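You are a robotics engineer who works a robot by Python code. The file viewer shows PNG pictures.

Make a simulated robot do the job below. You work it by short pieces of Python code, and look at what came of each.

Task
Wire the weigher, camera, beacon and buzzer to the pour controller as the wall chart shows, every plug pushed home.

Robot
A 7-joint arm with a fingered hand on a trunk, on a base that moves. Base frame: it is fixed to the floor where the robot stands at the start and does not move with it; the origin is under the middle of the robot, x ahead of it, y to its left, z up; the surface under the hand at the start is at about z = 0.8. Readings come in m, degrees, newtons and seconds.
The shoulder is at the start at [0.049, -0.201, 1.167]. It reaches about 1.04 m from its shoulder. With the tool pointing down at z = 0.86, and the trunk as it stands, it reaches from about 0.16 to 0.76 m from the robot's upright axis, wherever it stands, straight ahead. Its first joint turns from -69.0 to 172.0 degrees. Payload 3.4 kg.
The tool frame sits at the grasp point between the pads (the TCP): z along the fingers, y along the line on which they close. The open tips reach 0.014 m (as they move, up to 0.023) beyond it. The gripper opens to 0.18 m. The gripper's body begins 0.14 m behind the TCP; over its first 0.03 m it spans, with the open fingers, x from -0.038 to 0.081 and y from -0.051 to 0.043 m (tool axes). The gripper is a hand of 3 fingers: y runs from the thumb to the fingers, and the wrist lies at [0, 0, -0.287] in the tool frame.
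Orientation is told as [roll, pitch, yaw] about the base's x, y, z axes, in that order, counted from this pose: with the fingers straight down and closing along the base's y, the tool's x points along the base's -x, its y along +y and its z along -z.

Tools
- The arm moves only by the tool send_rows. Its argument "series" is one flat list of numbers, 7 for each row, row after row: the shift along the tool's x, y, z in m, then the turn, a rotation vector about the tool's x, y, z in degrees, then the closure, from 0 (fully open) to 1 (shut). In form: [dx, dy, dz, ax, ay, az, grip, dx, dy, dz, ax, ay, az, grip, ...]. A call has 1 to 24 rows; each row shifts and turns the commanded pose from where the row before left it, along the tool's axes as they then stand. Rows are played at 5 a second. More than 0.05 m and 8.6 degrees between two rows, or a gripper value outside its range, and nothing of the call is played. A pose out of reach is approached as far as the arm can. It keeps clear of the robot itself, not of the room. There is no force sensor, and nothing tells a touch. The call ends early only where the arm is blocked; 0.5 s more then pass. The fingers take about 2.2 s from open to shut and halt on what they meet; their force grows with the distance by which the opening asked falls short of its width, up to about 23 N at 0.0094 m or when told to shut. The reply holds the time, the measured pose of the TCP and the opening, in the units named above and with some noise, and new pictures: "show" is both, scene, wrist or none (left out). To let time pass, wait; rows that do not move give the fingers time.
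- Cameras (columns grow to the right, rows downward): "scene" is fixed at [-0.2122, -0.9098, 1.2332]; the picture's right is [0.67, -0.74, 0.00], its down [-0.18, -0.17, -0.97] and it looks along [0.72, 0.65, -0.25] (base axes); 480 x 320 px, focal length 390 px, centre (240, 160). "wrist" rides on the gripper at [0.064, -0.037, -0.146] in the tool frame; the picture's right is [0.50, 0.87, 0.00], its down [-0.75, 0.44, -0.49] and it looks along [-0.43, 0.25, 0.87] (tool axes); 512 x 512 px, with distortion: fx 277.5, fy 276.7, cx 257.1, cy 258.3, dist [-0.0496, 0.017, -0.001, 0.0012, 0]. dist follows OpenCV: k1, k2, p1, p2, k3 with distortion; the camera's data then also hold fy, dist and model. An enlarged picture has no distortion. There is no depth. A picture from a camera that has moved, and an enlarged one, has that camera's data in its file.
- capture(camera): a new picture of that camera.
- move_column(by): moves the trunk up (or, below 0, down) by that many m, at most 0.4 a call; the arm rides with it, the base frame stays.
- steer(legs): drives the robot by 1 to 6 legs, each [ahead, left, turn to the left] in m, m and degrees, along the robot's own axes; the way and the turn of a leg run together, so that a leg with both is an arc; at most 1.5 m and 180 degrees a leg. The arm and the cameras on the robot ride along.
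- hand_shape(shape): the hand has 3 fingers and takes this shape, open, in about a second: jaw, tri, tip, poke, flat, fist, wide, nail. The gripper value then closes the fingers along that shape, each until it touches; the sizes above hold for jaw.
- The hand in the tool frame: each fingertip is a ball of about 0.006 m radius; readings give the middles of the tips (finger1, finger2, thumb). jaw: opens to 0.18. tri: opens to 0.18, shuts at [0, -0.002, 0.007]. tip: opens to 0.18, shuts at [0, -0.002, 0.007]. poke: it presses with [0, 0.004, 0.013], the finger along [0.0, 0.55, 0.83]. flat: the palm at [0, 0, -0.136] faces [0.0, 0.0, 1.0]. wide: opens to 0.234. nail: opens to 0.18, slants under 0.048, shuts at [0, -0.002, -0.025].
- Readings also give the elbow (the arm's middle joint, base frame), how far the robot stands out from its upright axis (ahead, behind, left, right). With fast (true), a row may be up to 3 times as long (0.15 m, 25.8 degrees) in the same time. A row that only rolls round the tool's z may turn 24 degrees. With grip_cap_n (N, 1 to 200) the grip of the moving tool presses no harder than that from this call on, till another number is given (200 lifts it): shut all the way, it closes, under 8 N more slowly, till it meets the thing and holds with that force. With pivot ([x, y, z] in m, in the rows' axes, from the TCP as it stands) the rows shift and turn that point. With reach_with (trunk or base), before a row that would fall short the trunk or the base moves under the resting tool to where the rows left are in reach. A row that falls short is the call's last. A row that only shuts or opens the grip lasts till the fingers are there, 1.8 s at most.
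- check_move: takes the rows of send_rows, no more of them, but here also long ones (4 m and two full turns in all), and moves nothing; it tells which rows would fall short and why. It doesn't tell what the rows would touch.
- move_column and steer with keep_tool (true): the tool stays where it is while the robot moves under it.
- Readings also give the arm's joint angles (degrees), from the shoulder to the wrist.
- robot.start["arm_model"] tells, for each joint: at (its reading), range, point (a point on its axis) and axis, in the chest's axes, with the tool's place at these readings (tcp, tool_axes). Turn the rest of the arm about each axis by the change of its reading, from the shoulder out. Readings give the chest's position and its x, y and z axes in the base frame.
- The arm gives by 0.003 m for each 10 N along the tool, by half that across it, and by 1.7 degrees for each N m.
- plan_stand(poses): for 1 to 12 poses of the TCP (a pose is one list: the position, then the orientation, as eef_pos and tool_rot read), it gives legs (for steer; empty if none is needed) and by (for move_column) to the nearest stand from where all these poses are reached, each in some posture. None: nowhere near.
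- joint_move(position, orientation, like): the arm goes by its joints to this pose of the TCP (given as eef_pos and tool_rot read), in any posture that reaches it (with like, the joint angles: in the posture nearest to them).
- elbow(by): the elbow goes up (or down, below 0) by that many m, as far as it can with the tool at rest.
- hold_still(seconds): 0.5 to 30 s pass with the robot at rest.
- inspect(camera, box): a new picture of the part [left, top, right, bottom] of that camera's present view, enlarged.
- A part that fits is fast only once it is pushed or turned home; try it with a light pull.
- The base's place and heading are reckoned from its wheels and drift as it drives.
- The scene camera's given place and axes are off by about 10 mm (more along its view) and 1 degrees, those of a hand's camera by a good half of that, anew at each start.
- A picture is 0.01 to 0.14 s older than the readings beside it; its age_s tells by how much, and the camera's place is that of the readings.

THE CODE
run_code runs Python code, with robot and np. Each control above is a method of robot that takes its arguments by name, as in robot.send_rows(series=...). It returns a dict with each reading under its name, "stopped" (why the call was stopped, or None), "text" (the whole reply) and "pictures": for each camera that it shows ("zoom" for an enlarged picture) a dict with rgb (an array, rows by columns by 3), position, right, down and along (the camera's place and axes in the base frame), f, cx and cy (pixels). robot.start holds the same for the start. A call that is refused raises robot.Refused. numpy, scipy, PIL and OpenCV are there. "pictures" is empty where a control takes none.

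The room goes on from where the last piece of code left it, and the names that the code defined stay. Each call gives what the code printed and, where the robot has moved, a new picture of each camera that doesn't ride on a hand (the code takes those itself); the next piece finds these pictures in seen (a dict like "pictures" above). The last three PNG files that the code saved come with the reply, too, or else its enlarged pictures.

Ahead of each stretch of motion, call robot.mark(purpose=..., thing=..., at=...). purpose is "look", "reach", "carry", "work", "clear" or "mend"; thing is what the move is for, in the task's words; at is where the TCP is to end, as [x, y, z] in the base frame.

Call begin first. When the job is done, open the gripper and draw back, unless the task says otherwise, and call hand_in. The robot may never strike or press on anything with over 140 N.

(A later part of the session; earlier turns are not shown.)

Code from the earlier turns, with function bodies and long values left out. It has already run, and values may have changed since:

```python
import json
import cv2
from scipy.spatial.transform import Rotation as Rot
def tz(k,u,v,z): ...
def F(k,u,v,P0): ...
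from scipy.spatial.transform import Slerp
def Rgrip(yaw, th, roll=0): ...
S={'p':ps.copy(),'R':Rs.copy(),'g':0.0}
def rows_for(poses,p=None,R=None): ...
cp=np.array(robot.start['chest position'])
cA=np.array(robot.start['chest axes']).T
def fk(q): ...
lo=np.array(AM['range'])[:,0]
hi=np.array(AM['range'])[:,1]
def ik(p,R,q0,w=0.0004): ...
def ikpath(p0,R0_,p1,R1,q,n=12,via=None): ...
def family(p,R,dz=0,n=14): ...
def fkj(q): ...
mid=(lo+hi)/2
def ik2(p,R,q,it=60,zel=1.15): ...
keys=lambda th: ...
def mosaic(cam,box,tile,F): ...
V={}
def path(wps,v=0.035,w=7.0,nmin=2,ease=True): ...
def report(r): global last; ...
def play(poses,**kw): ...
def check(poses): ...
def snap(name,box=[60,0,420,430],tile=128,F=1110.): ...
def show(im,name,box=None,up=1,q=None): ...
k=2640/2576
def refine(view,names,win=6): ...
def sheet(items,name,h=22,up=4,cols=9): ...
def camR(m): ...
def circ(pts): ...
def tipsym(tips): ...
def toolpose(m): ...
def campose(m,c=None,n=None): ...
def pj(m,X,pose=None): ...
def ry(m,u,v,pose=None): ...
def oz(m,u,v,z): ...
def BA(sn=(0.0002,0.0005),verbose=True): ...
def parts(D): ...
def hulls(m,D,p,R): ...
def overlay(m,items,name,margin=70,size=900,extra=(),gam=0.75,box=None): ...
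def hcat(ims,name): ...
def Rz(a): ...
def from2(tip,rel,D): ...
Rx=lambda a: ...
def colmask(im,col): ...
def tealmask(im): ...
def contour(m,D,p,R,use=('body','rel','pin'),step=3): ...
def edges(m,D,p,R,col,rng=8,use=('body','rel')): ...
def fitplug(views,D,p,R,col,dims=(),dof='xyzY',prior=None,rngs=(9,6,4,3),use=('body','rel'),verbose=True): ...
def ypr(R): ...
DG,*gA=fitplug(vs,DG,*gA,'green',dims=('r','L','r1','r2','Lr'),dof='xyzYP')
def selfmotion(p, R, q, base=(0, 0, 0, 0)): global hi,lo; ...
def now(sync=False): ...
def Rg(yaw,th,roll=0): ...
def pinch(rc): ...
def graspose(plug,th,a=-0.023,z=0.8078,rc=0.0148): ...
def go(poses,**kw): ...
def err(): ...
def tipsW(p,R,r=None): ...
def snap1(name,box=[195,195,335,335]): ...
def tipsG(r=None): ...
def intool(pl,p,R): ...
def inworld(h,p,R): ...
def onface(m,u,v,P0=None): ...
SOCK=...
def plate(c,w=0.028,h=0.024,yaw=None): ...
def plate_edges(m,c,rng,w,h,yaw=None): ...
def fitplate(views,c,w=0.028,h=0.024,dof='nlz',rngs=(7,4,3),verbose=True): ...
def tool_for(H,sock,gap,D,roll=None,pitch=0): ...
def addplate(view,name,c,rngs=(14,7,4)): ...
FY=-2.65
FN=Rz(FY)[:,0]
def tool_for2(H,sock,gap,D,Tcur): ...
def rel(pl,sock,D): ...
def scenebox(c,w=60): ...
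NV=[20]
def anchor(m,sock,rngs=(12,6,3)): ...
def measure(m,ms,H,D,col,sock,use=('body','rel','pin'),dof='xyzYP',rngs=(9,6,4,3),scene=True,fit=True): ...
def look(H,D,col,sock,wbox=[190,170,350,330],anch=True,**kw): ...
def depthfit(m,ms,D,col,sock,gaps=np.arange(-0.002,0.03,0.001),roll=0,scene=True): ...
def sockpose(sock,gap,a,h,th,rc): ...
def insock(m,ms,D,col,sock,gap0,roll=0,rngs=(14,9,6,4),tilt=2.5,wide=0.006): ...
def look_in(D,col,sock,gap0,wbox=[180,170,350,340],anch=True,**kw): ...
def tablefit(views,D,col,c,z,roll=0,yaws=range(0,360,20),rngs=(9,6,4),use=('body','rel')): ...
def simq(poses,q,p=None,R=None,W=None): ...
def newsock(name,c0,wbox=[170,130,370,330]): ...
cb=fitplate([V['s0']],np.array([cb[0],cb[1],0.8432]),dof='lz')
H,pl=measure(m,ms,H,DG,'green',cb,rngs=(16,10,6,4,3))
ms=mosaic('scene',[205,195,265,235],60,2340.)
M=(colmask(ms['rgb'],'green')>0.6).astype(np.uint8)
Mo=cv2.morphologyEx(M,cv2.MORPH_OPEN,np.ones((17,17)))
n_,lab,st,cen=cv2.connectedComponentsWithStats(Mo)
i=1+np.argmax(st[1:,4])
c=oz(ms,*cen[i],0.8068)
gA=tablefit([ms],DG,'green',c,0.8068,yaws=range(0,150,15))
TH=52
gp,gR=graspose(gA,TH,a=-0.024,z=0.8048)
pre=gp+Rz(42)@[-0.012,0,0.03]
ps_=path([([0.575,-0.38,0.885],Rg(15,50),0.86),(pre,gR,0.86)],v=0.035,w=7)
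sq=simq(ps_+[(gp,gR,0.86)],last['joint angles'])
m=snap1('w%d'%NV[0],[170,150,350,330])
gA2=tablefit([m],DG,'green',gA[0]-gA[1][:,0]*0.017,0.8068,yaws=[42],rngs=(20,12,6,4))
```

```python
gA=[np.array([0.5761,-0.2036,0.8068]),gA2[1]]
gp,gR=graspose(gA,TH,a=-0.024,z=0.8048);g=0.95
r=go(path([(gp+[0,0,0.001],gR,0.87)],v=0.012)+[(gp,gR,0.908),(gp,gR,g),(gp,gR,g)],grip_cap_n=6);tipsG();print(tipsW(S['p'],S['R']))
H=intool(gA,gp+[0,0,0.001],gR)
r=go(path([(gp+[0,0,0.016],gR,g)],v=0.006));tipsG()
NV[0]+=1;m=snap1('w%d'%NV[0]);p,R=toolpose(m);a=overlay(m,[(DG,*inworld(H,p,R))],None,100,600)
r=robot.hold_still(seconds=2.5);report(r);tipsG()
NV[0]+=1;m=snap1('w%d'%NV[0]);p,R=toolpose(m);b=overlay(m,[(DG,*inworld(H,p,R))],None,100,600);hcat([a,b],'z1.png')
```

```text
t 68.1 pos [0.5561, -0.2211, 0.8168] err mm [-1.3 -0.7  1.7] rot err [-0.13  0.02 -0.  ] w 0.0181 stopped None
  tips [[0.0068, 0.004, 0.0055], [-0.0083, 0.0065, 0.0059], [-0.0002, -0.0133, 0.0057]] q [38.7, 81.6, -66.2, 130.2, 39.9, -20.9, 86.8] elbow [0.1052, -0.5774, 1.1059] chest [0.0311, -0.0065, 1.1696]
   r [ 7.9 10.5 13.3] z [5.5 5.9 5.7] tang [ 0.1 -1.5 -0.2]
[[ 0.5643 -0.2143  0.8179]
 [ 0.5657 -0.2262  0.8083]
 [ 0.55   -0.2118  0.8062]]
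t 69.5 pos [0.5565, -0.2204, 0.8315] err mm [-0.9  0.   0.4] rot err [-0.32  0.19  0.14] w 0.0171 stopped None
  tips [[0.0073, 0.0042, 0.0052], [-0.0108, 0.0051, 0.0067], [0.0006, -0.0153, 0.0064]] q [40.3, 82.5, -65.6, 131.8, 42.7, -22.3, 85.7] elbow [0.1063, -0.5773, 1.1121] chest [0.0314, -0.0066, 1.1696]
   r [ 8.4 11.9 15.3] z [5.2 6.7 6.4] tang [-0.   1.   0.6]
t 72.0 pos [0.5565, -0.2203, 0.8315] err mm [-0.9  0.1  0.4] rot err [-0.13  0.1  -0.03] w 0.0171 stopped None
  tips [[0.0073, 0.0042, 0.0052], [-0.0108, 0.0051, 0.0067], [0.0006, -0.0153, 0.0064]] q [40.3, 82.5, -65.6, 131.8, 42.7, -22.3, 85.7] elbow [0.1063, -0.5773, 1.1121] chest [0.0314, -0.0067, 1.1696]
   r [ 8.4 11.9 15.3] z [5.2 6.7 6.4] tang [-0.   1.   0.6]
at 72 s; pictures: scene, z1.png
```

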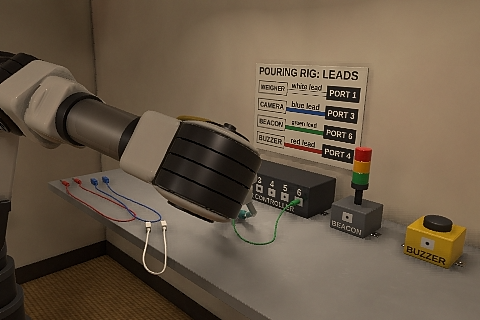

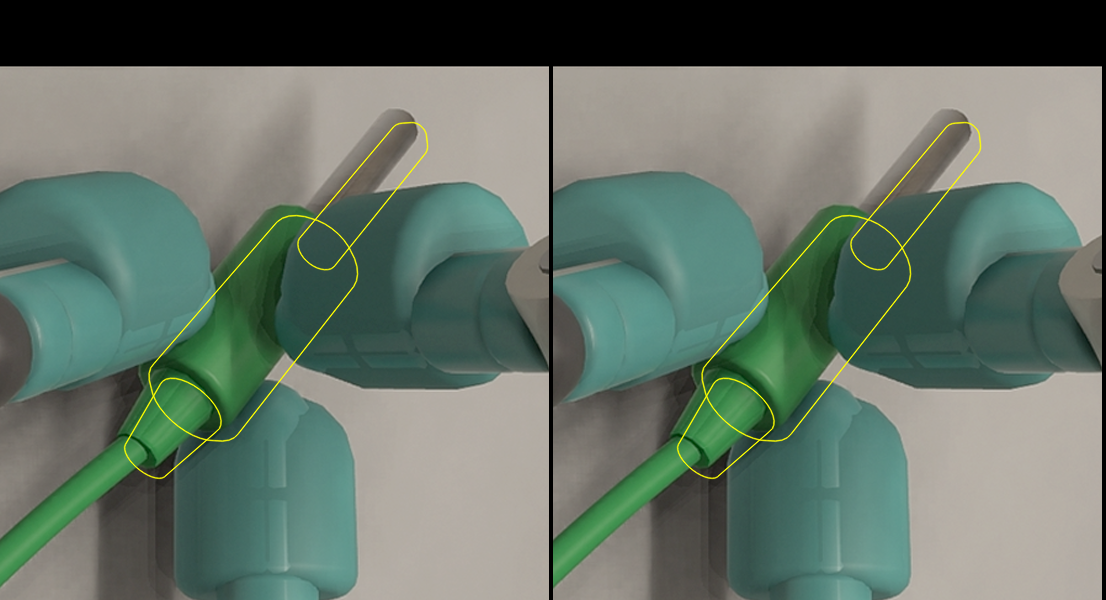

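```python
H=(H[0]+gR.T@Rz(42)@[0,0.0015,0.001],H[1])
tp,tR=tool_for2(H,cb,0.012,DG,Rg(FY,TH))
robot.mark(purpose='carry',thing='green lead, second plug, to the beacon',at=tp.tolist())
ps_=path([([0.565,-0.33,0.885],Rg(22,50),g),(tp+[-0.035,0.015,0.012],Rg(0,TH),g),(tp,tR,g)],v=0.03,w=6)
r=go(ps_);tipsG()
H,pl,m,ms=look(H,DG,'green',cb,wbox=[190,150,360,320],rngs=(16,10,6,4,3))
```

```text
t 75.3 pos [0.6329, -0.4807, 0.8528] err mm [-1.1  0.4  1. ] rot err [ 0.12 -0.12 -0.1 ] w 0.0154 stopped None
  tips [[0.0073, 0.0042, 0.0052], [-0.0098, 0.0066, 0.0071], [0.0003, -0.014, 0.0073]] q [44.7, 89.0, -69.6, 116.7, 14.7, -31.0, 138.2] elbow [0.0828, -0.5838, 1.1479] chest [0.0314, -0.0081, 1.1707]
   r [ 8.4 11.8 14. ] z [5.2 7.1 7.3] tang [-0.  -0.8  0.3]
anchor shift mm [ 1.64 -0.26 -0.76] edges [30 30 30 30] med 0.03
view 36 anchored-cmd [-0.35 -0.32 -1.59]
predicted: tip in -12.3 left -0.5 up -1.5 | body gap 40.8 | dyaw -0.2 pitch 0.1 roll 0.1
fit n [138, 39] med 0.44 p [ 0.6603 -0.4814  0.8389] yaw -1.7 pitch(up) -0.6 roll 0.2 {}
   fitted: tip in -10.8 left -0.0 up -4.9 | body gap 39.3 | dyaw 1.0 pitch -0.6 roll 0.2
at 75 s; pictures: scene, z1.png
```

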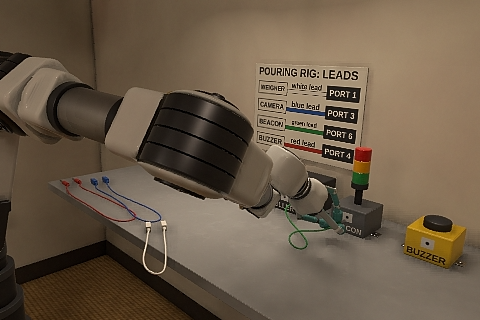

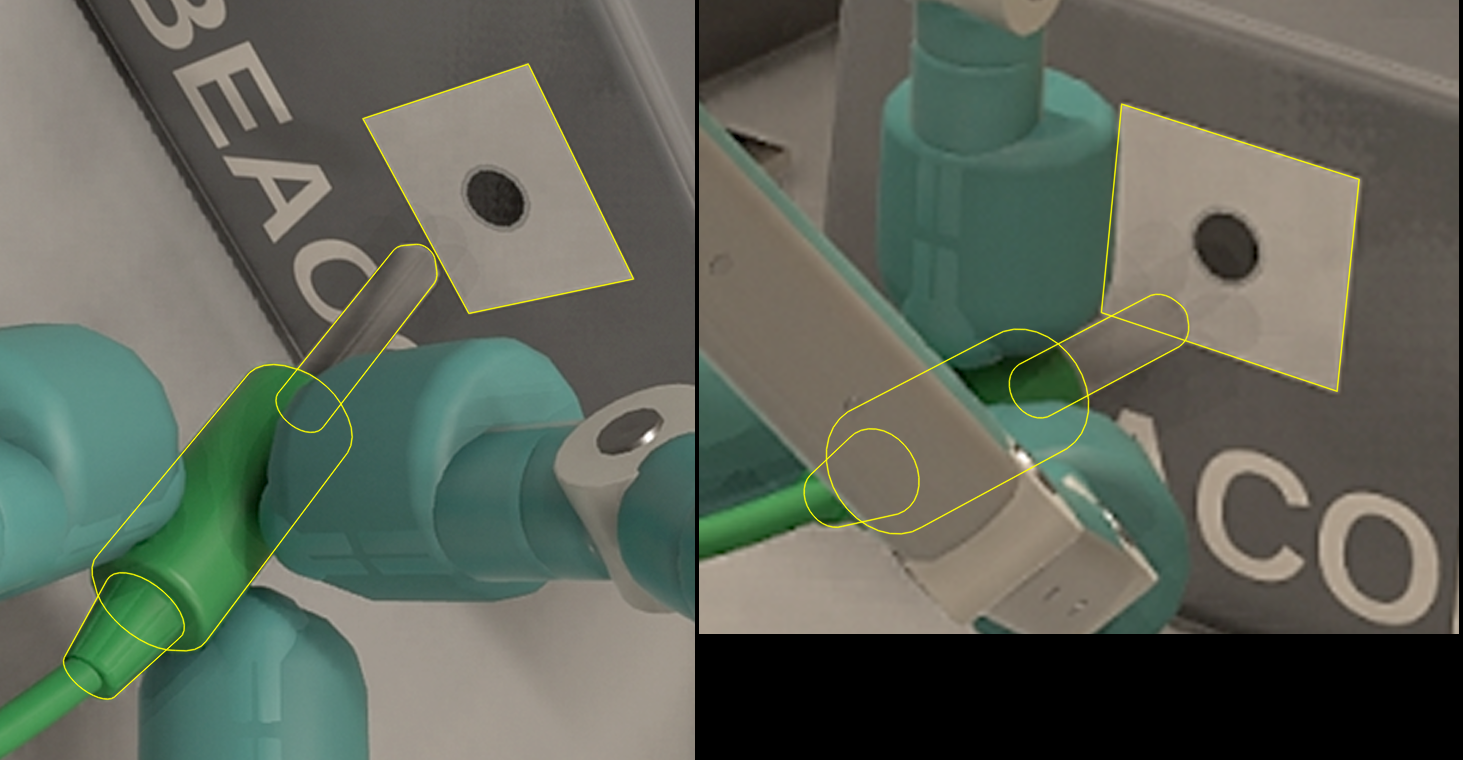

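```python
def balls(pl,m):
    p,R=toolpose(m);y_=ypr(pl[1])[0];print('  balls (fwd,left,up)',np.round((tipsW(p,R)-pl[0])@Rz(y_)*1000,1).tolist())
balls(pl,m)
def relmove(m,tp,tR):
    """command that takes the hand from its anchored pose in view m to (tp,tR)"""
    p,R=toolpose(m);return S['p']+(tp-p),tR@R.T@S['R']
tp,tR=relmove(m,*tool_for2(H,cb,0.002,DG,toolpose(m)[1]))
robot.mark(purpose='work',thing='green plug into the beacon',at=(tp+FN*0.031).tolist())
r=go(path([(tp,tR,g)],v=0.005,w=2));tipsG()
H,pl,m,ms=look(H,DG,'green',cb);balls(pl,m)
```

```text
balls (fwd,left,up) [[-17.4, -1.0, 14.7], [-24.4, -11.5, 2.8], [-24.8, 11.4, 1.5]]
t 76.6 pos [0.642, -0.4818, 0.8567] err mm [-0.7 -1.2  0.6] rot err [ 0.01 -0.14  0.19] w 0.0154 stopped None
  tips [[0.0073, 0.0042, 0.0052], [-0.0098, 0.0066, 0.0071], [0.0003, -0.014, 0.0073]] q [45.1, 87.9, -69.0, 116.1, 14.8, -31.9, 138.0] elbow [0.0833, -0.5846, 1.1433] chest [0.0315, -0.008, 1.1707]
   r [ 8.4 11.8 14. ] z [5.2 7.1 7.3] tang [-0.  -0.8  0.3]
anchor shift mm [ 1.68 -2.75 -0.47] edges [30  5 28 30] med 0.04
view 37 anchored-cmd [-0.07 -1.18 -1.58]
predicted: tip in -1.7 left -0.4 up 0.0 | body gap 30.2 | dyaw 0.4 pitch 0.0 roll 0.2
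fit n [136, 37] med 0.37 p [ 0.6697 -0.4819  0.8436] yaw -1.7 pitch(up) 0.8 roll 0.2 {}
   fitted: tip in -1.4 left -0.2 up 0.5 | body gap 29.9 | dyaw 0.9 pitch 0.8 roll 0.2
  balls (fwd,left,up) [[-17.8, -0.9, 14.5], [-24.8, -11.3, 2.4], [-24.9, 11.6, 1.2]]
at 77 s; pictures: scene, z1.png
```

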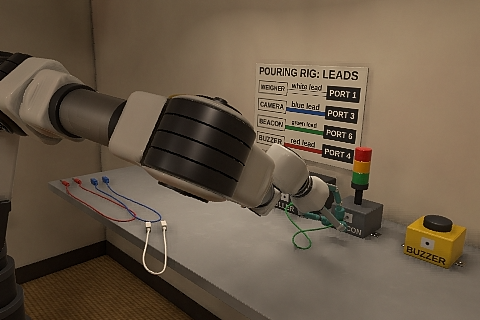

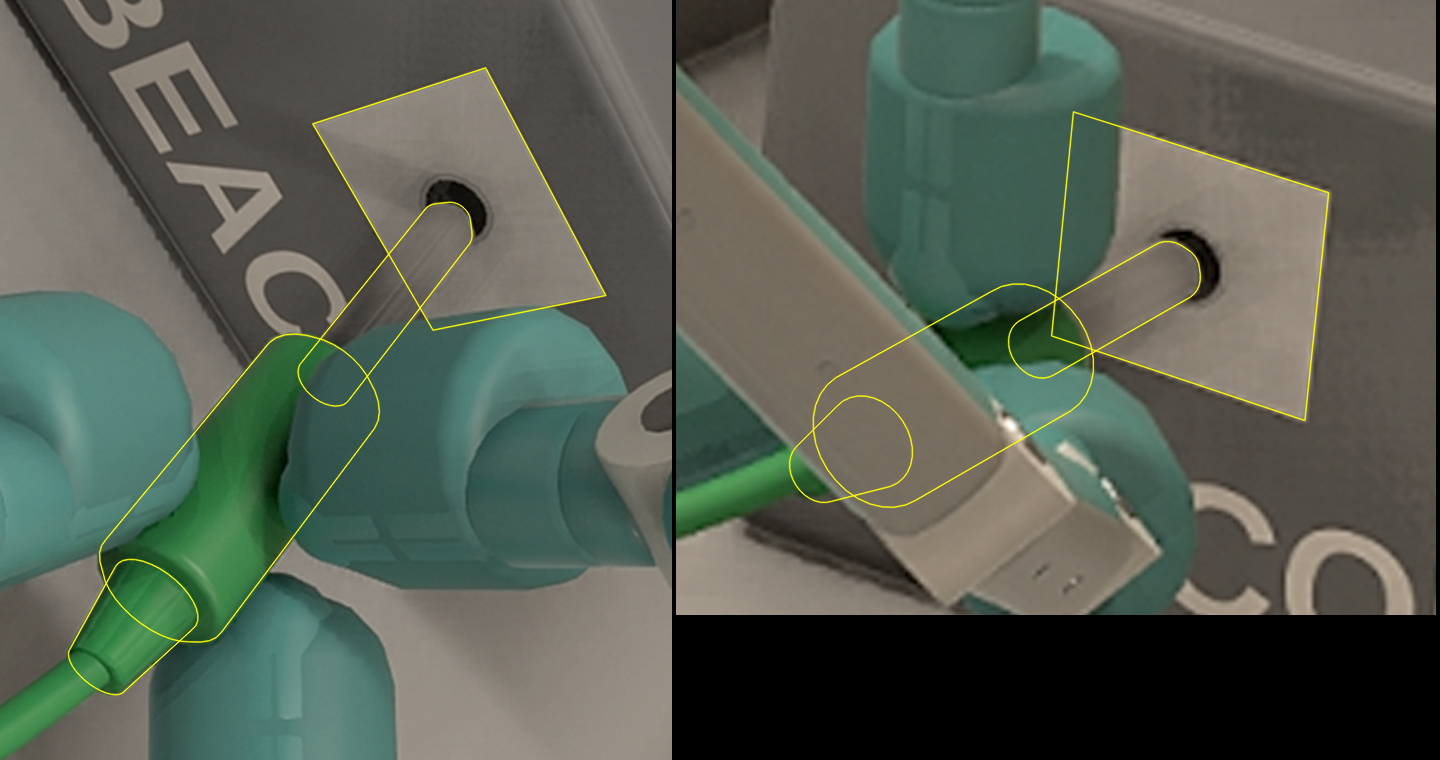

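```python
r=go(path([(S['p']+FN*0.026+[0,0,-0.0005],S['R'],g)],v=0.004));tipsG()
pl,m,ms=look_in(DG,'green',cb,0.008)
```

```text
t 78.9 pos [0.6658, -0.4832, 0.8564] err mm [-2.9 -1.4  0.8] rot err [ 0.06 -0.09  0.26] w 0.0138 stopped None
  tips [[0.0032, 0.0012, 0.0036], [-0.0072, 0.0059, 0.0059], [-0.0001, -0.0132, 0.006]] q [47.0, 84.3, -67.9, 113.0, 19.7, -33.1, 132.4] elbow [0.0981, -0.5812, 1.1252] chest [0.0307, -0.0057, 1.1695]
   r [ 3.4  9.3 13.2] z [3.6 5.9 6. ] tang [-0.6 -1.5 -0.1]
anchor shift mm [ 1.77  0.28 -2.18] edges [17  0 18 30] med 0.04
view 38 tool-cmd [-3.05 -0.82 -0.61]
edges matched 73 tip in 11.1 left 0.2 up 0.4 | body gap 17.4 | dyaw 1.1 pitch 2.3 roll -0.0
  balls (fwd,left,up) [[-11.1, -0.4, 13.1], [-13.9, -9.6, 6.5], [-15.4, 10.6, 3.9]]
at 79 s; pictures: scene, z1.png
```

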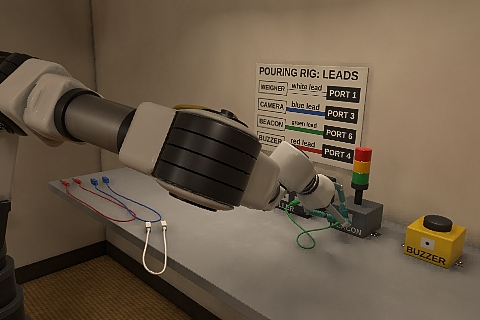

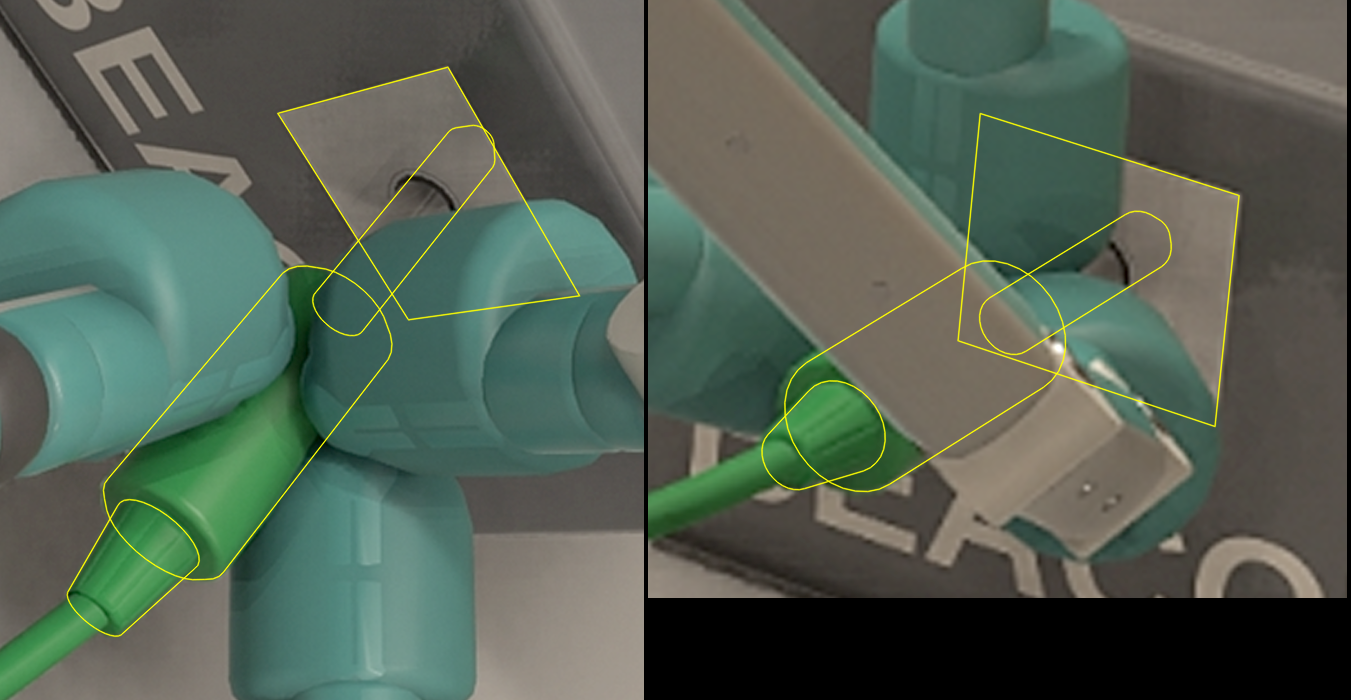

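```python
def regrip(sock,gap,off,a=-0.026,h=-0.006,th=56,gopen=0.885,gshut=0.96,cap=22,rc=0.015):
    tp,tR=sockpose(sock,gap,a,h,th,rc);tp=tp-off
    poses=[(S['p']-FN*0.002,S['R'],(S['g']+gopen)/2),(S['p']-FN*0.003,S['R'],gopen)]
    sv=dict(S);S.update(p=poses[-1][0],g=gopen);poses+=path([(tp,tR,gopen)],v=0.008,w=4,ease=False);S.update(sv)
    r=go(poses+[(tp,tR,gshut)]*3,grip_cap_n=cap);tipsG();return r
off=np.array([-0.0003,-0.001,-0.0012])
robot.mark(purpose='work',thing='push green plug home in the beacon',at=sockpose(cb,-0.001,-0.026,-0.006,56,0.015)[0].tolist())
regrip(cb,0.0174,off,h=-0.0065)
pl,m,ms=look_in(DG,'green',cb,0.017,wide=0.003)
```

```text
t 82.0 pos [0.6533, -0.4817, 0.8502] err mm [-1.5 -2.1  1.7] rot err [ 0.11 -0.47  0.08] w 0.0155 stopped None
  tips [[0.0102, 0.0059, 0.0055], [-0.0096, 0.0062, 0.0075], [-0.0007, -0.0115, 0.0059]] q [41.5, 86.2, -67.8, 112.0, 3.7, -28.0, 146.4] elbow [0.0902, -0.5839, 1.1308] chest [0.031, -0.0059, 1.1695]
   r [11.8 11.4 11.5] z [5.5 7.5 5.9] tang [ 0.  -0.6 -0.7]
anchor shift mm [ 1.52 -1.42 -1.28] edges [19  0 19 30] med 0.04
view 39 tool-cmd [-0.37 -1.89 -0.31]
edges matched 62 tip in 10.1 left 0.0 up -0.2 | body gap 18.4 | dyaw 0.3 pitch -1.3 roll 0.0
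  balls (fwd,left,up) [[-15.9, -0.7, 10.6], [-23.4, -10.8, -4.9], [-25.3, 9.0, -5.0]]
at 82 s; pictures: scene, z1.png
```

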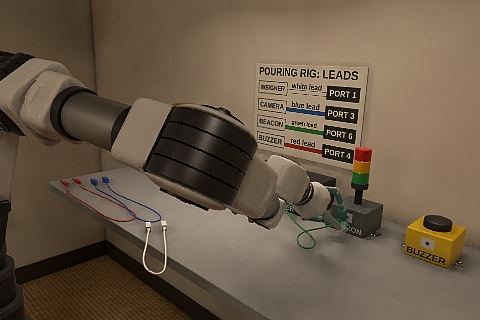

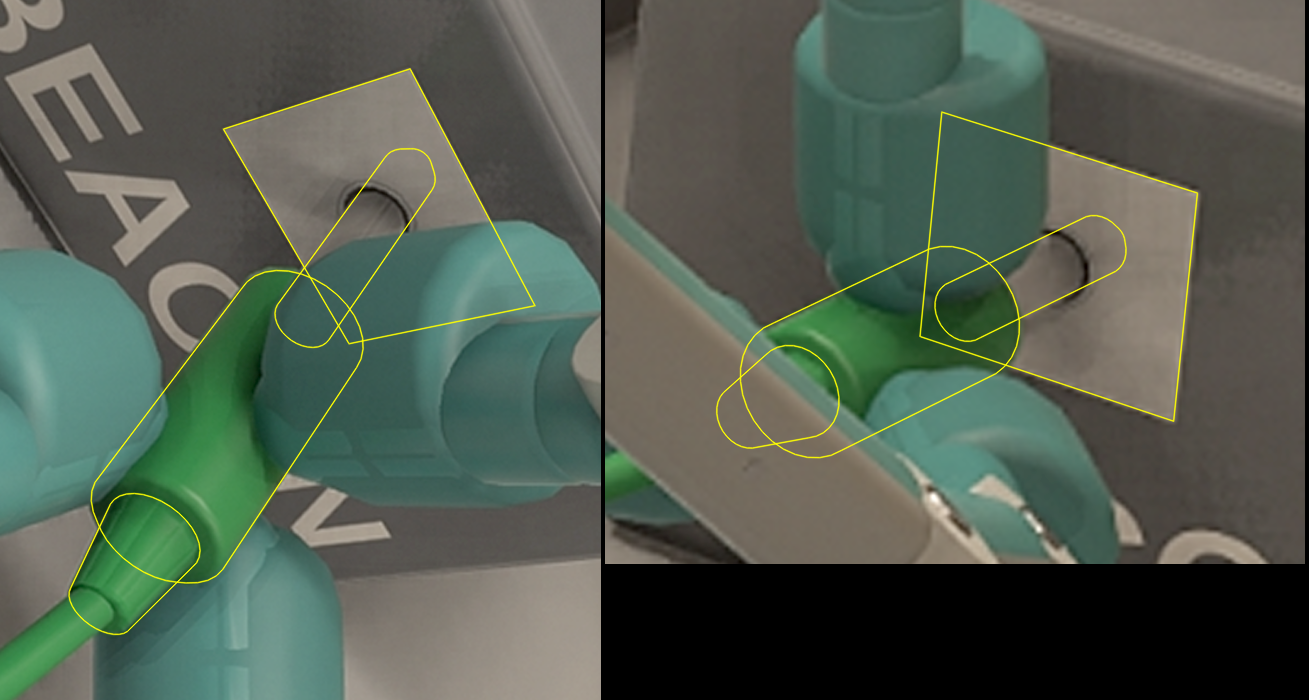

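```python
r=go(path([(S['p']+FN*0.0245+[0,0.0003,-0.001],S['R'],0.96)],v=0.004));tipsG()
pl,m,ms=look_in(DG,'green',cb,0.001,wide=0.003)
```

```text
t 84.2 pos [0.6742, -0.4815, 0.8496] err mm [-5.1 -1.1  2.1] rot err [-0.01 -0.44  0.01] w 0.0164 stopped None
  tips [[0.0087, 0.006, 0.005], [-0.0083, 0.0063, 0.0054], [-0.0001, -0.0127, 0.0057]] q [43.5, 82.9, -67.2, 109.4, 8.6, -28.8, 140.8] elbow [0.106, -0.5764, 1.1155] chest [0.0287, -0.0072, 1.1697]
   r [10.6 10.4 12.7] z [5.  5.4 5.7] tang [ 0.8 -1.3 -0.1]
anchor shift mm [ 0.1  -1.28 -0.72] edges [ 4  0 23 30] med 0.21
view 40 tool-cmd [-5.08 -1.03  1.32]
edges matched 58 tip in 29.4 left 0.3 up 0.3 | body gap -0.9 | dyaw 0.2 pitch 0.5 roll -0.0
  balls (fwd,left,up) [[-16.3, -1.0, 11.4], [-24.1, -9.7, -0.9], [-25.2, 10.9, -3.1]]
at 84 s; pictures: scene, z1.png
```

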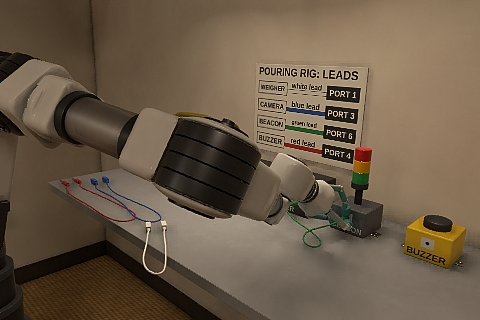

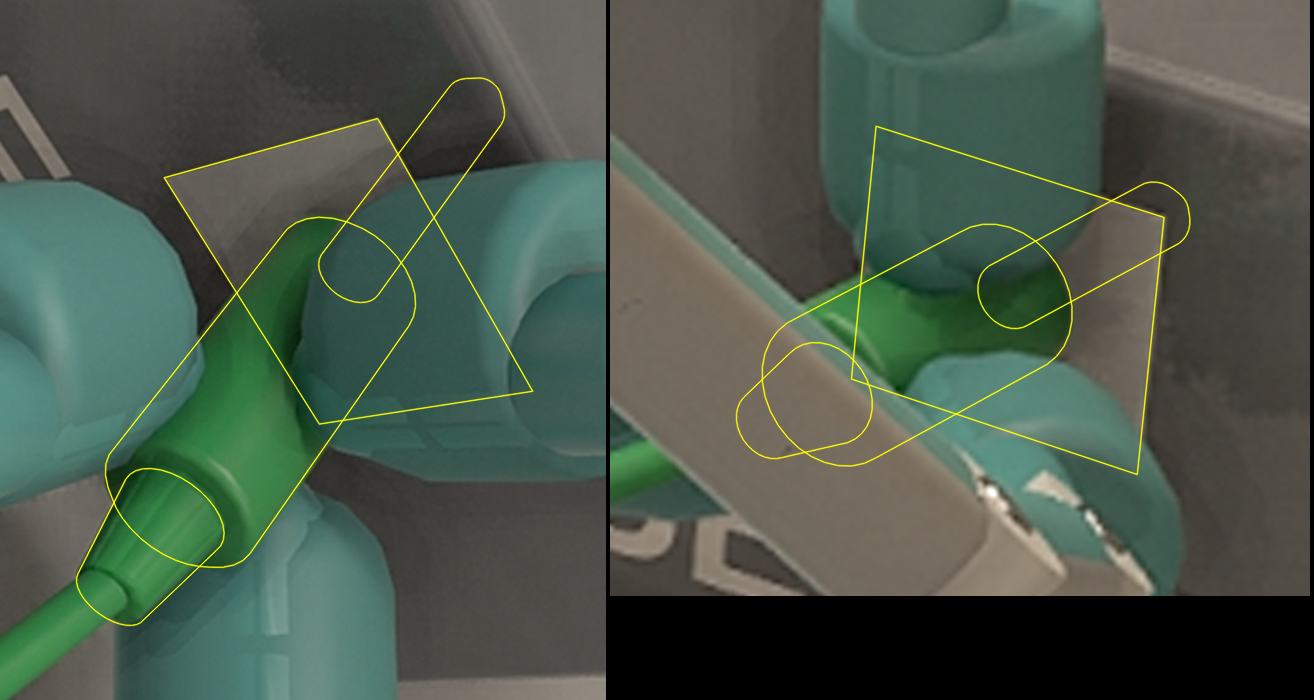

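```python
def pulltest(name):
    robot.mark(purpose='work',thing='light pull on the '+name,at=(S['p']-FN*0.008).tolist())
    p0=S['p'].copy();g_=S['g']
    r=go([(p0-FN*d,S['R'],g_) for d in(0.003,0.005,0.005,0.0065,0.008)],grip_cap_n=4);tipsG();return r
pulltest('green plug in the beacon')
pl,m,ms=look_in(DG,'green',cb,0.0,wide=0.002)
DW=dict(kind='box',w=0.0174,h=0.0122,L=0.029,wp=0.012,hp=0.0045,Lp=0.0125,r1=0.0045,r2=0.003,Lr=0.010)
s0=V['s0']
for q in [(633,699),(723,690)]: print(oz(s0,q[0]*k,q[1]*k,0.8174))
wA=[oz(s0,633*k,699*k,0.8174)+[0,0,-0.0087]+Rz(57)[:,0]*0.0145,Rz(57)@Rx(90)];wB=[oz(s0,723*k,690*k,0.8174)+[0,0,-0.0087]+Rz(57)[:,0]*0.0145,Rz(57)@Rx(90)]
_,*wA=fitplug([s0],DW,*wA,'white',dof='xyY',use=('body',));_,*wB=fitplug([s0],DW,*wB,'white',dof='xyY',use=('body',))
overlay(s0,[(DW,*wA),(DW,*wB)],'z2.png',30,800)
```

```text
t 85.6 pos [0.6712, -0.481, 0.8482] err mm [-0.1 -1.   0.7] rot err [ 0.02 -0.27  0.15] w 0.0143 stopped None
  tips [[0.0106, 0.0069, 0.0075], [-0.009, 0.0071, 0.0071], [-0.0002, -0.0131, 0.0072]] q [42.9, 83.5, -67.1, 110.0, 7.8, -28.7, 141.6] elbow [0.1036, -0.5784, 1.117] chest [0.0312, -0.0068, 1.1702]
   r [12.6 11.5 13.1] z [7.5 7.1 7.2] tang [ 0.7 -1.6 -0.2]
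anchor shift mm [-0.12 -0.45 -2.12] edges [ 4  0 23 30] med 0.16
view 41 tool-cmd [ 0.79 -1.43 -0.28]
edges matched 64 tip in 29.3 left 0.2 up 0.4 | body gap -0.8 | dyaw -0.3 pitch 0.7 roll 0.0
  balls (fwd,left,up) [[-15.0, -1.1, 10.2], [-24.8, -11.1, -3.5], [-26.2, 10.8, -5.6]]
[ 0.3465 -0.1098  0.8174]
[ 0.3801 -0.1296  0.8174]
fit n [56] med 0.48 p [ 0.3552 -0.0966  0.8087] yaw 56.9 pitch(up) -0.0 roll 90.0 {}
fit n [50] med 0.71 p [ 0.3886 -0.118   0.8087] yaw 52.5 pitch(up) -0.0 roll 90.0 {}
z2.png origin 603 659 up 4.396
at 86 s; pictures: scene, z1.png, z2.png
```

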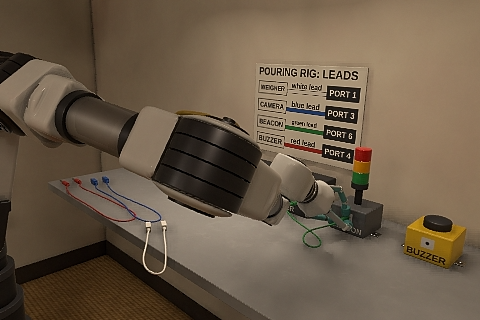

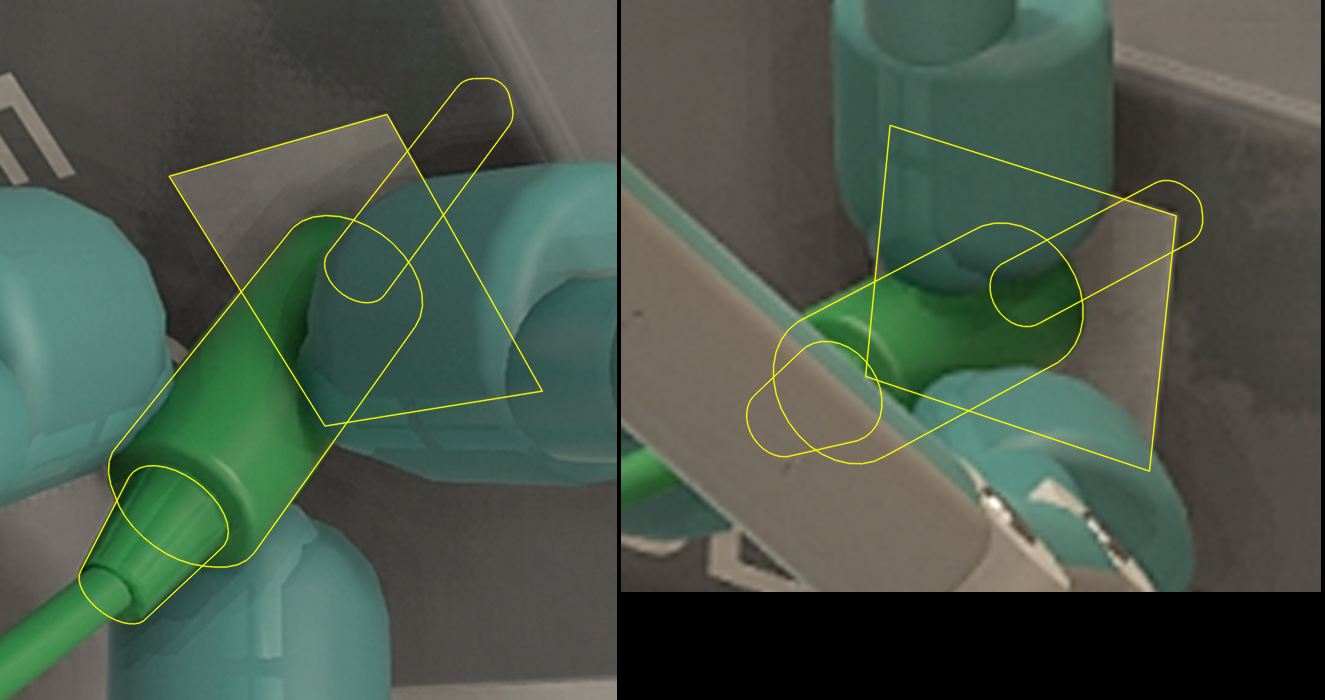

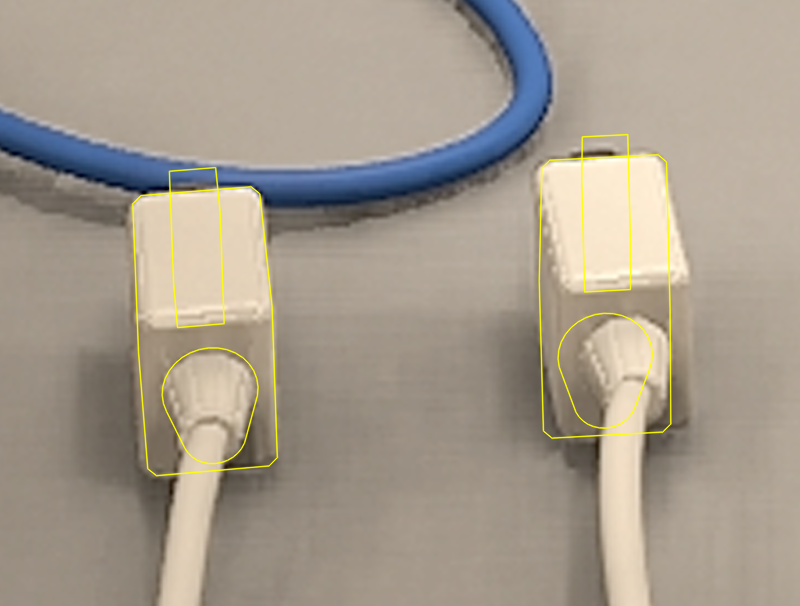

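```python
wB=[np.array([0.3885,-0.1181,0.8087]),Rz(57)@Rx(90)]
qn=np.array(last['joint angles'])
def track(wps,q,base=(0,0,0,0),n=10,pref=None):
    Rb=Rz(base[3]);out=[];a,B,_,_=fkj(np.array(q,float));q=np.array(q,float)
    for nm,p1,R1 in wps:
        p1=Rb.T@(np.array(p1)-base[:3]);R1=Rb.T@R1;sl=Slerp([0,1],Rot.from_matrix([B,R1]));mx=0;smin=1
        for t in np.linspace(0,1,n+1)[1:]:
            P_=a+(p1-a)*t;Q=sl(t).as_matrix()
            for k_ in range(10):
                x,X,pts,J=fkj(q);e=np.r_[P_-x,0.3*Rot.from_matrix(Q@X.T).as_rotvec()]
                dq=J.T@np.linalg.solve(J@J.T+1e-5*np.eye(6),e)+(np.eye(7)-np.linalg.pinv(J)@J)@(-0.1*((q-mid)/((hi-lo)/2))**9)*(k_<6)
                q=np.clip(q+np.degrees(dq*min(1,0.1/max(1e-9,np.abs(dq).max()))),lo,hi)
            mx=max(mx,np.linalg.norm(e));smin=min(smin,np.linalg.svd(J)[1][-1])
        print('   %-8s'%nm,np.round(q),'err %.3f'%mx,'sv %.3f'%smin,np.round(Rb@pts[3]+base[:3],2));a,B=p1,R1
    return q
W=[('mid',[0.55,-0.35,0.93],Rg(20,40)),('tip',[0.365,-0.12,0.83],Rg(57,20)),('pickA',[0.335,-0.105,0.815],Rg(57,50)),('mid',[0.5,0,0.9],Rg(25,48)),('weigher',[0.70,0.09,0.853],Rg(-2.6,52)),('mid',[0.55,0,0.92],Rg(25,48)),('pickB',[0.40,-0.13,0.815],Rg(57,50)),('port1',[0.695,-0.077,0.853],Rg(-2.6,52))]
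for base in [(0,0,0,0),(0,0,0.15,0),(-0.12,0,0,0),(-0.12,-0.1,0,0),(-0.08,0,0.08,0)]:
    print(base);track(W,qn,np.array(base,float))
```

```text
(0, 0, 0, 0)
   mid      [ 53.  95. -57. 137.  64. -45.  93.] err 0.000 sv 0.054 [ 0.05 -0.59  1.18]
   tip      [ 50.  71. -64. 144.  59. -78.  87.] err 0.145 sv 0.077 [ 0.17 -0.56  1.07]
   pickA    [ 26.  91. -82. 144. -10. -19. 112.] err 0.214 sv 0.035 [ 0.06 -0.59  1.15]
   mid      [ 51.  40. -76. 144.  13. -90. 125.] err 0.147 sv 0.046 [ 0.28 -0.43  0.95]
   weigher  [ 53.   7. -71.  97.  -3. -91. 133.] err 0.000 sv 0.119 [ 0.34 -0.22  0.91]
   mid      [ 45.  32. -59. 141.  18. -93. 112.] err 0.000 sv 0.124 [ 0.28 -0.39  0.91]
   pickB    [ 19.  88. -62. 144.  23. -20.  88.] err 0.080 sv 0.036 [ 0.07 -0.59  1.13]
   port1    [ 44.  26. -59. 114.  -0. -86. 124.] err 0.022 sv 0.049 [ 0.28 -0.35  0.9 ]
(0, 0, 0.15, 0)
   mid      [ 42.  88. -71. 127.  33. -31. 108.] err 0.000 sv 0.051 [ 0.08 -0.59  1.29]
   tip      [ 41.  64. -83. 142.  33. -65.  85.] err 0.000 sv 0.059 [ 0.17 -0.53  1.16]
   pickA    [  1.  72. -65. 127. -25. -12. 116.] err 0.000 sv 0.040 [ 0.05 -0.56  1.17]
   mid      [ 25.  38. -70. 132.  -7. -71. 116.] err 0.000 sv 0.049 [ 0.17 -0.41  1.02]
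   weigher  [ 35.   1. -62.  80. -22. -71. 130.] err 0.000 sv 0.124 [ 0.25 -0.18  0.99]
   mid      [ 23.  31. -57. 128.   0. -73. 103.] err 0.000 sv 0.128 [ 0.17 -0.37  0.99]
   pickB    [  7.  71. -61. 127.  13. -13.  84.] err 0.000 sv 0.050 [ 0.07 -0.56  1.17]
   port1    [ 22.  13. -43.  97. -19. -65. 113.] err 0.000 sv 0.065 [ 0.18 -0.27  0.96]
(-0.12, 0, 0, 0)
   mid      [ 67.  76. -63. 117.  68. -55.  85.] err 0.000 sv 0.057 [ 0.04 -0.57  1.12]
   tip      [ 67.  60. -73. 138.  69. -76.  79.] err 0.000 sv 0.099 [ 0.13 -0.52  1.07]
   pickA    [ 43.  78. -76. 142.  36. -27.  82.] err 0.000 sv 0.053 [-0.   -0.57  1.09]
   mid      [ 58.  38. -70. 130.  24. -77. 118.] err 0.000 sv 0.063 [ 0.19 -0.42  0.98]
   weigher  [ 63.   2. -71.  73.   5. -75. 131.] err 0.000 sv 0.137 [ 0.26 -0.18  0.97]
   mid      [ 55.  32. -59. 122.  27. -79. 107.] err 0.000 sv 0.140 [ 0.2  -0.38  0.96]
   pickB    [ 38.  73. -59. 134.  60. -32.  62.] err 0.000 sv 0.060 [ 0.02 -0.56  1.06]
   port1    [ 51.  18. -54.  91.   4. -74. 117.] err 0.000 sv 0.070 [ 0.21 -0.3   0.92]
(-0.12, -0.1, 0, 0)
   mid      [ 68.  66. -65. 123.  57. -63.  99.] err 0.000 sv 0.060 [ 0.09 -0.64  1.1 ]
   tip      [ 71.  45. -79. 135.  63. -80.  91.] err 0.000 sv 0.111 [ 0.2  -0.55  1.05]
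   pickA    [ 45.  61. -80. 142.  23. -43.  95.] err 0.000 sv 0.087 [ 0.07 -0.62  1.01]
   mid      [ 60.  23. -74. 122.  19. -84. 121.] err 0.000 sv 0.094 [ 0.23 -0.42  0.96]
   weigher  [ 67. -13. -75.  55.   5. -72. 135.] err 0.000 sv 0.102 [ 0.26 -0.19  1.  ]
   mid      [ 58.  18. -65. 114.  21. -84. 111.] err 0.000 sv 0.123 [ 0.23 -0.39  0.95]
   pickB    [ 41.  59. -65. 135.  41. -43.  78.] err 0.000 sv 0.085 [ 0.07 -0.61  0.99]
   port1    [ 55.   7. -59.  82.  -0. -76. 121.] err 0.000 sv 0.095 [ 0.23 -0.32  0.93]
(-0.08, 0, 0.08, 0)
   mid      [ 57.  80. -68. 122.  57. -44.  91.] err 0.000 sv 0.055 [ 0.05 -0.58  1.2 ]
   tip      [ 56.  61. -79. 139.  53. -70.  81.] err 0.000 sv 0.081 [ 0.14 -0.52  1.12]
   pickA    [ 28.  76. -77. 135.  11. -20.  94.] err 0.000 sv 0.048 [ 0.02 -0.57  1.13]
   mid      [ 43.  38. -70. 130.  10. -74. 117.] err 0.000 sv 0.059 [ 0.17 -0.42  1.  ]
   weigher  [ 50.   1. -66.  74.  -7. -72. 130.] err 0.000 sv 0.134 [ 0.25 -0.18  0.98]
   mid      [ 40.  31. -58. 124.  15. -76. 105.] err 0.000 sv 0.137 [ 0.18 -0.38  0.97]
   pickB    [ 27.  72. -63. 131.  43. -23.  67.] err 0.000 sv 0.051 [ 0.03 -0.56  1.12]
   port1    [ 38.  15. -49.  91.  -7. -69. 114.] err 0.000 sv 0.065 [ 0.19 -0.28  0.94]
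at 86 s; pictures: none, as the robot has not moved
```

```python
def onx(m,u,v,x):
    o,d=ry(m,u,v);return o+d*(x-o[0])/d[0]
def plen(P_): P_=np.array(P_);return np.linalg.norm(np.diff(P_,axis=0),axis=1).sum()
for xh in(0.285,0.30):
    pts=[oz(s0,635*k,737*k,0.8087),oz(s0,622*k,810*k,0.803)]+[onx(s0,u*k,v*k,xh) for u,v in[(608,880),(606,920),(620,960),(650,985),(683,990),(715,978),(733,945),(737,900)]]+[oz(s0,736*k,860*k,0.803),oz(s0,728*k,730*k,0.8087)]
    print(np.round(pts,3).tolist(),plen(pts))
L=lambda q:plen([oz(s0,u*k,v*k,0.803) for u,v in q])
print('green',L([(550,407),(585,425),(640,438),(690,452),(709,468),(695,481),(660,483),(600,472),(545,448),(496,420)]))
print('blue',L([(392,453),(410,490),(450,522),(540,562),(620,598),(680,630),(707,660),(695,679),(655,686),(590,671),(540,640),(490,585),(420,540),(350,505),(327,485),(330,465)]))
print('red',L([(235,460),(245,480),(330,522),(430,568),(510,605),(550,633),(560,655),(540,675),(490,682),(420,665),(330,620),(230,558),(175,520),(156,490),(162,472)]))
print([oz(s0,u*k,v*k,0.802) for u,v in[(707,660),(655,686),(590,671),(560,655),(490,682)]])
```

```text
[[0.335, -0.127, 0.809], [0.298, -0.171, 0.803], [0.285, -0.177, 0.779], [0.285, -0.175, 0.76], [0.285, -0.184, 0.745], [0.285, -0.204, 0.743], [0.285, -0.226, 0.75], [0.285, -0.247, 0.763], [0.285, -0.259, 0.782], [0.285, -0.262, 0.803], [0.304, -0.237, 0.803], [0.367, -0.149, 0.809]] 0.373339003313339
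[[0.335, -0.127, 0.809], [0.298, -0.171, 0.803], [0.3, -0.155, 0.765], [0.3, -0.152, 0.745], [0.3, -0.161, 0.73], [0.3, -0.182, 0.727], [0.3, -0.205, 0.734], [0.3, -0.227, 0.749], [0.3, -0.239, 0.768], [0.3, -0.242, 0.789], [0.304, -0.237, 0.803], [0.367, -0.149, 0.809]] 0.3756583229279382
green 0.39388711100366697
blue 0.8454470462259339
red 0.8382902919230293
[array([ 0.4174, -0.0679,  0.802 ]), array([ 0.3821, -0.0757,  0.802 ]), array([ 0.371 , -0.0403,  0.802 ]), array([ 0.372 , -0.0144,  0.802 ]), array([ 0.3315, -0.019 ,  0.802 ])]
at 86 s; pictures: none, as the robot has not moved
```

```python
robot.mark(purpose='clear',thing='green plug in the beacon',at=(S['p']-FN*0.16+[0,0,0.05]).tolist())
r=go([(S['p'],S['R'],0.88),(S['p'],S['R'],0.86)]+path([(S['p']-FN*0.025+[0,0,0.05],Rg(FY,50),0.86)],v=0.018)[1:])
print(robot.check_move(series=[0,0,0,0,0,0,0.86])['text']);print(tipsW(S['p'],S['R']))
b0=np.array(last['robot x, y, heading'])
robot.mark(purpose='reach',thing='white lead, first plug',at=[0.375,-0.13,0.83])
r=robot.steer(legs=[[-0.14,0,0]]);print(r['text'])
```

```text
t 89.1 pos [0.6454, -0.4816, 0.8977] err mm [-0.9 -2.7  0.2] rot err [-0.15 -0.18  0.11] w 0.0237 stopped None
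  tips [[0.0157, 0.0097, 0.0066], [-0.0171, 0.0104, 0.0073], [0.0, -0.0193, 0.0061]] q [49.6, 88.8, -64.5, 119.5, 32.7, -37.8, 123.0] elbow [0.0857, -0.5858, 1.1537] chest [0.0312, -0.0069, 1.1702]
every row is in reach
fingertips at the last pose, as now bent (base frame): [[0.662, -0.48, 0.908], [0.644, -0.497, 0.886], [0.645, -0.463, 0.886]]
[[ 0.6632 -0.4802  0.9073]
 [ 0.6449 -0.4964  0.8854]
 [ 0.6455 -0.4621  0.8861]]
clock: 90.8
eef_pos: [0.5052, -0.4809, 0.8976]
tool_rot: [31.1, 41.6, -140.4]
gripper_width: 0.024
shape: jaw
fingertips: [[0.0157, 0.0097, 0.0066], [-0.0171, 0.0104, 0.0073], [0.0, -0.0193, 0.0061]]
joint angles: [49.6, 88.7, -64.5, 119.4, 32.9, -37.9, 122.8]
elbow: [-0.0568, -0.5827, 1.1502]
trunk travel left (down, up): [-0.276, 0.266]
robot x, y, heading: [-0.1404, -0.0049, -0.1]
stands out: [0.671, 0.268, 0.239, 0.663]
chest position: [-0.1101, -0.0073, 1.1691]
chest axes: [[0.9953, 0.0011, -0.0969], [-0.0005, 1.0, 0.0061], [0.0969, -0.006, 0.9953]]
at 91 s; pictures: scene
```

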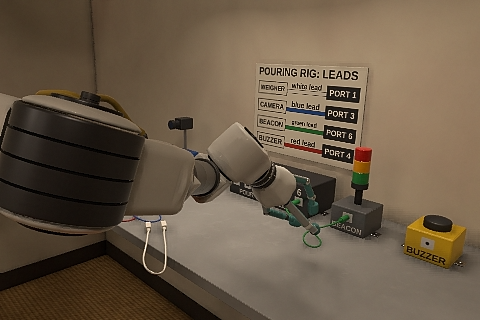

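```python
def cmdtips(d):
    t=robot.check_move(series=list(map(float,d))+[0,0,0,S['g']])['text'];return np.array(json.loads(t.split('(base frame): ')[1].split('\n')[0]))
def sync():
    global cp,cA
    ax=[(cmdtips(np.eye(3)[i]*1.5)-cmdtips(-np.eye(3)[i]*1.5)).mean(0)/3 for i in range(3)]
    U,_,Wt=np.linalg.svd(np.array(ax).T);R=U@Wt
    ds=np.random.default_rng(0).uniform(-0.002,0.002,(5,3))
    c=np.mean([cmdtips(d).mean(0)-R@d for d in ds],0);p=c-R@np.array([0,0,np.mean(np.array(last['fingertips'])[:,2])])
    print('sync',p,'shift mm',np.round((p-S['p'])*1000,1),'deg',np.round(Rot.from_matrix(R@S['R'].T).as_rotvec(degrees=True),2));S['p']=p;S['R']=R
    cp=np.array(last['chest position']);cA=np.array(last['chest axes']).T
report(r);sync()
def ballpose(c,yaw,th,i,r_):
    """tool pose that puts fingertip i (1 right, 2 left) at c"""
    T=Rg(yaw,th);b=np.array([[.866,.5,0],[-.866,.5,0],[0,-1,0]])[i]*r_+[0,0,0.0072];return np.array(c)-T@b,T
def gof(r_): return 1-2*(r_-0.007)/0.18
yw=57;cB=wB[0]+Rz(yw)@[-0.016,-0.002,0];cB[2]=0.842
tp,tR=ballpose(cB,yw,50,1,0.013)
ps_=path([([0.43,-0.3,0.90],Rg(30,50),0.9),(tp,tR,gof(0.013))],v=0.035,w=7)
sq=simq(ps_,last['joint angles'])
for q,pts in sq[::3]+sq[-1:]: print(np.round(q),np.round(pts[3],3))
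r=go(ps_);tipsG()
NV[0]+=1;m=snap('w%d'%NV[0],[130,110,380,360],tile=130);print('view',NV[0],'tool-cmd',(toolpose(m)[0]-S['p'])*1000)
overlay(m,[(DW,*wA),(DW,*wB)],'z1.png',100,1000)
```

```text
t 90.8 pos [0.5052, -0.4809, 0.8976] err mm [-141.1   -2.     0.1] rot err [-0.15 -0.18  0.11] w 0.024 stopped None
  tips [[0.0157, 0.0097, 0.0066], [-0.0171, 0.0104, 0.0073], [0.0, -0.0193, 0.0061]] q [49.6, 88.7, -64.5, 119.4, 32.9, -37.9, 122.8] elbow [-0.0568, -0.5827, 1.1502] chest [-0.1101, -0.0073, 1.1691]
sync [ 0.5055 -0.4797  0.8977] shift mm [-140.8   -0.9    0.2] deg [-0.21 -0.21  0.16]
[ 49.  89. -65. 121.  33. -37. 122.] [-0.061 -0.592  1.15 ]
[ 48.  93. -65. 129.  39. -30. 110.] [-0.077 -0.593  1.166]
[ 48.  92. -63. 136.  52. -28.  91.] [-0.071 -0.593  1.161]
[ 48.  84. -64. 139.  58. -31.  76.] [-0.039 -0.587  1.125]
[ 48.  77. -66. 139.  60. -33.  68.] [-0.005 -0.574  1.087]
[ 48.  77. -66. 139.  60. -33.  68.] [-0.005 -0.574  1.087]
t 93.9 pos [0.3723, -0.1263, 0.8528] err mm [1.  1.3 1.2] rot err [ 0.16 -0.13 -0.17] w 0.0124 stopped None
  tips [[0.0104, 0.0057, 0.0067], [-0.0116, 0.0058, 0.0064], [0.0001, -0.0119, 0.0072]] q [47.4, 76.8, -65.9, 138.8, 59.3, -33.0, 68.3] elbow [-0.0043, -0.5687, 1.0932] chest [-0.1086, -0.0062, 1.1695]
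   r [11.9 13.  11.9] z [6.7 6.4 7.2] tang [-0.3  0.8  0.1]
view 42 tool-cmd [-0.367   0.8778  0.9753]
z1.png origin 51 260 up 1.698
at 94 s; pictures: scene, z1.png
```

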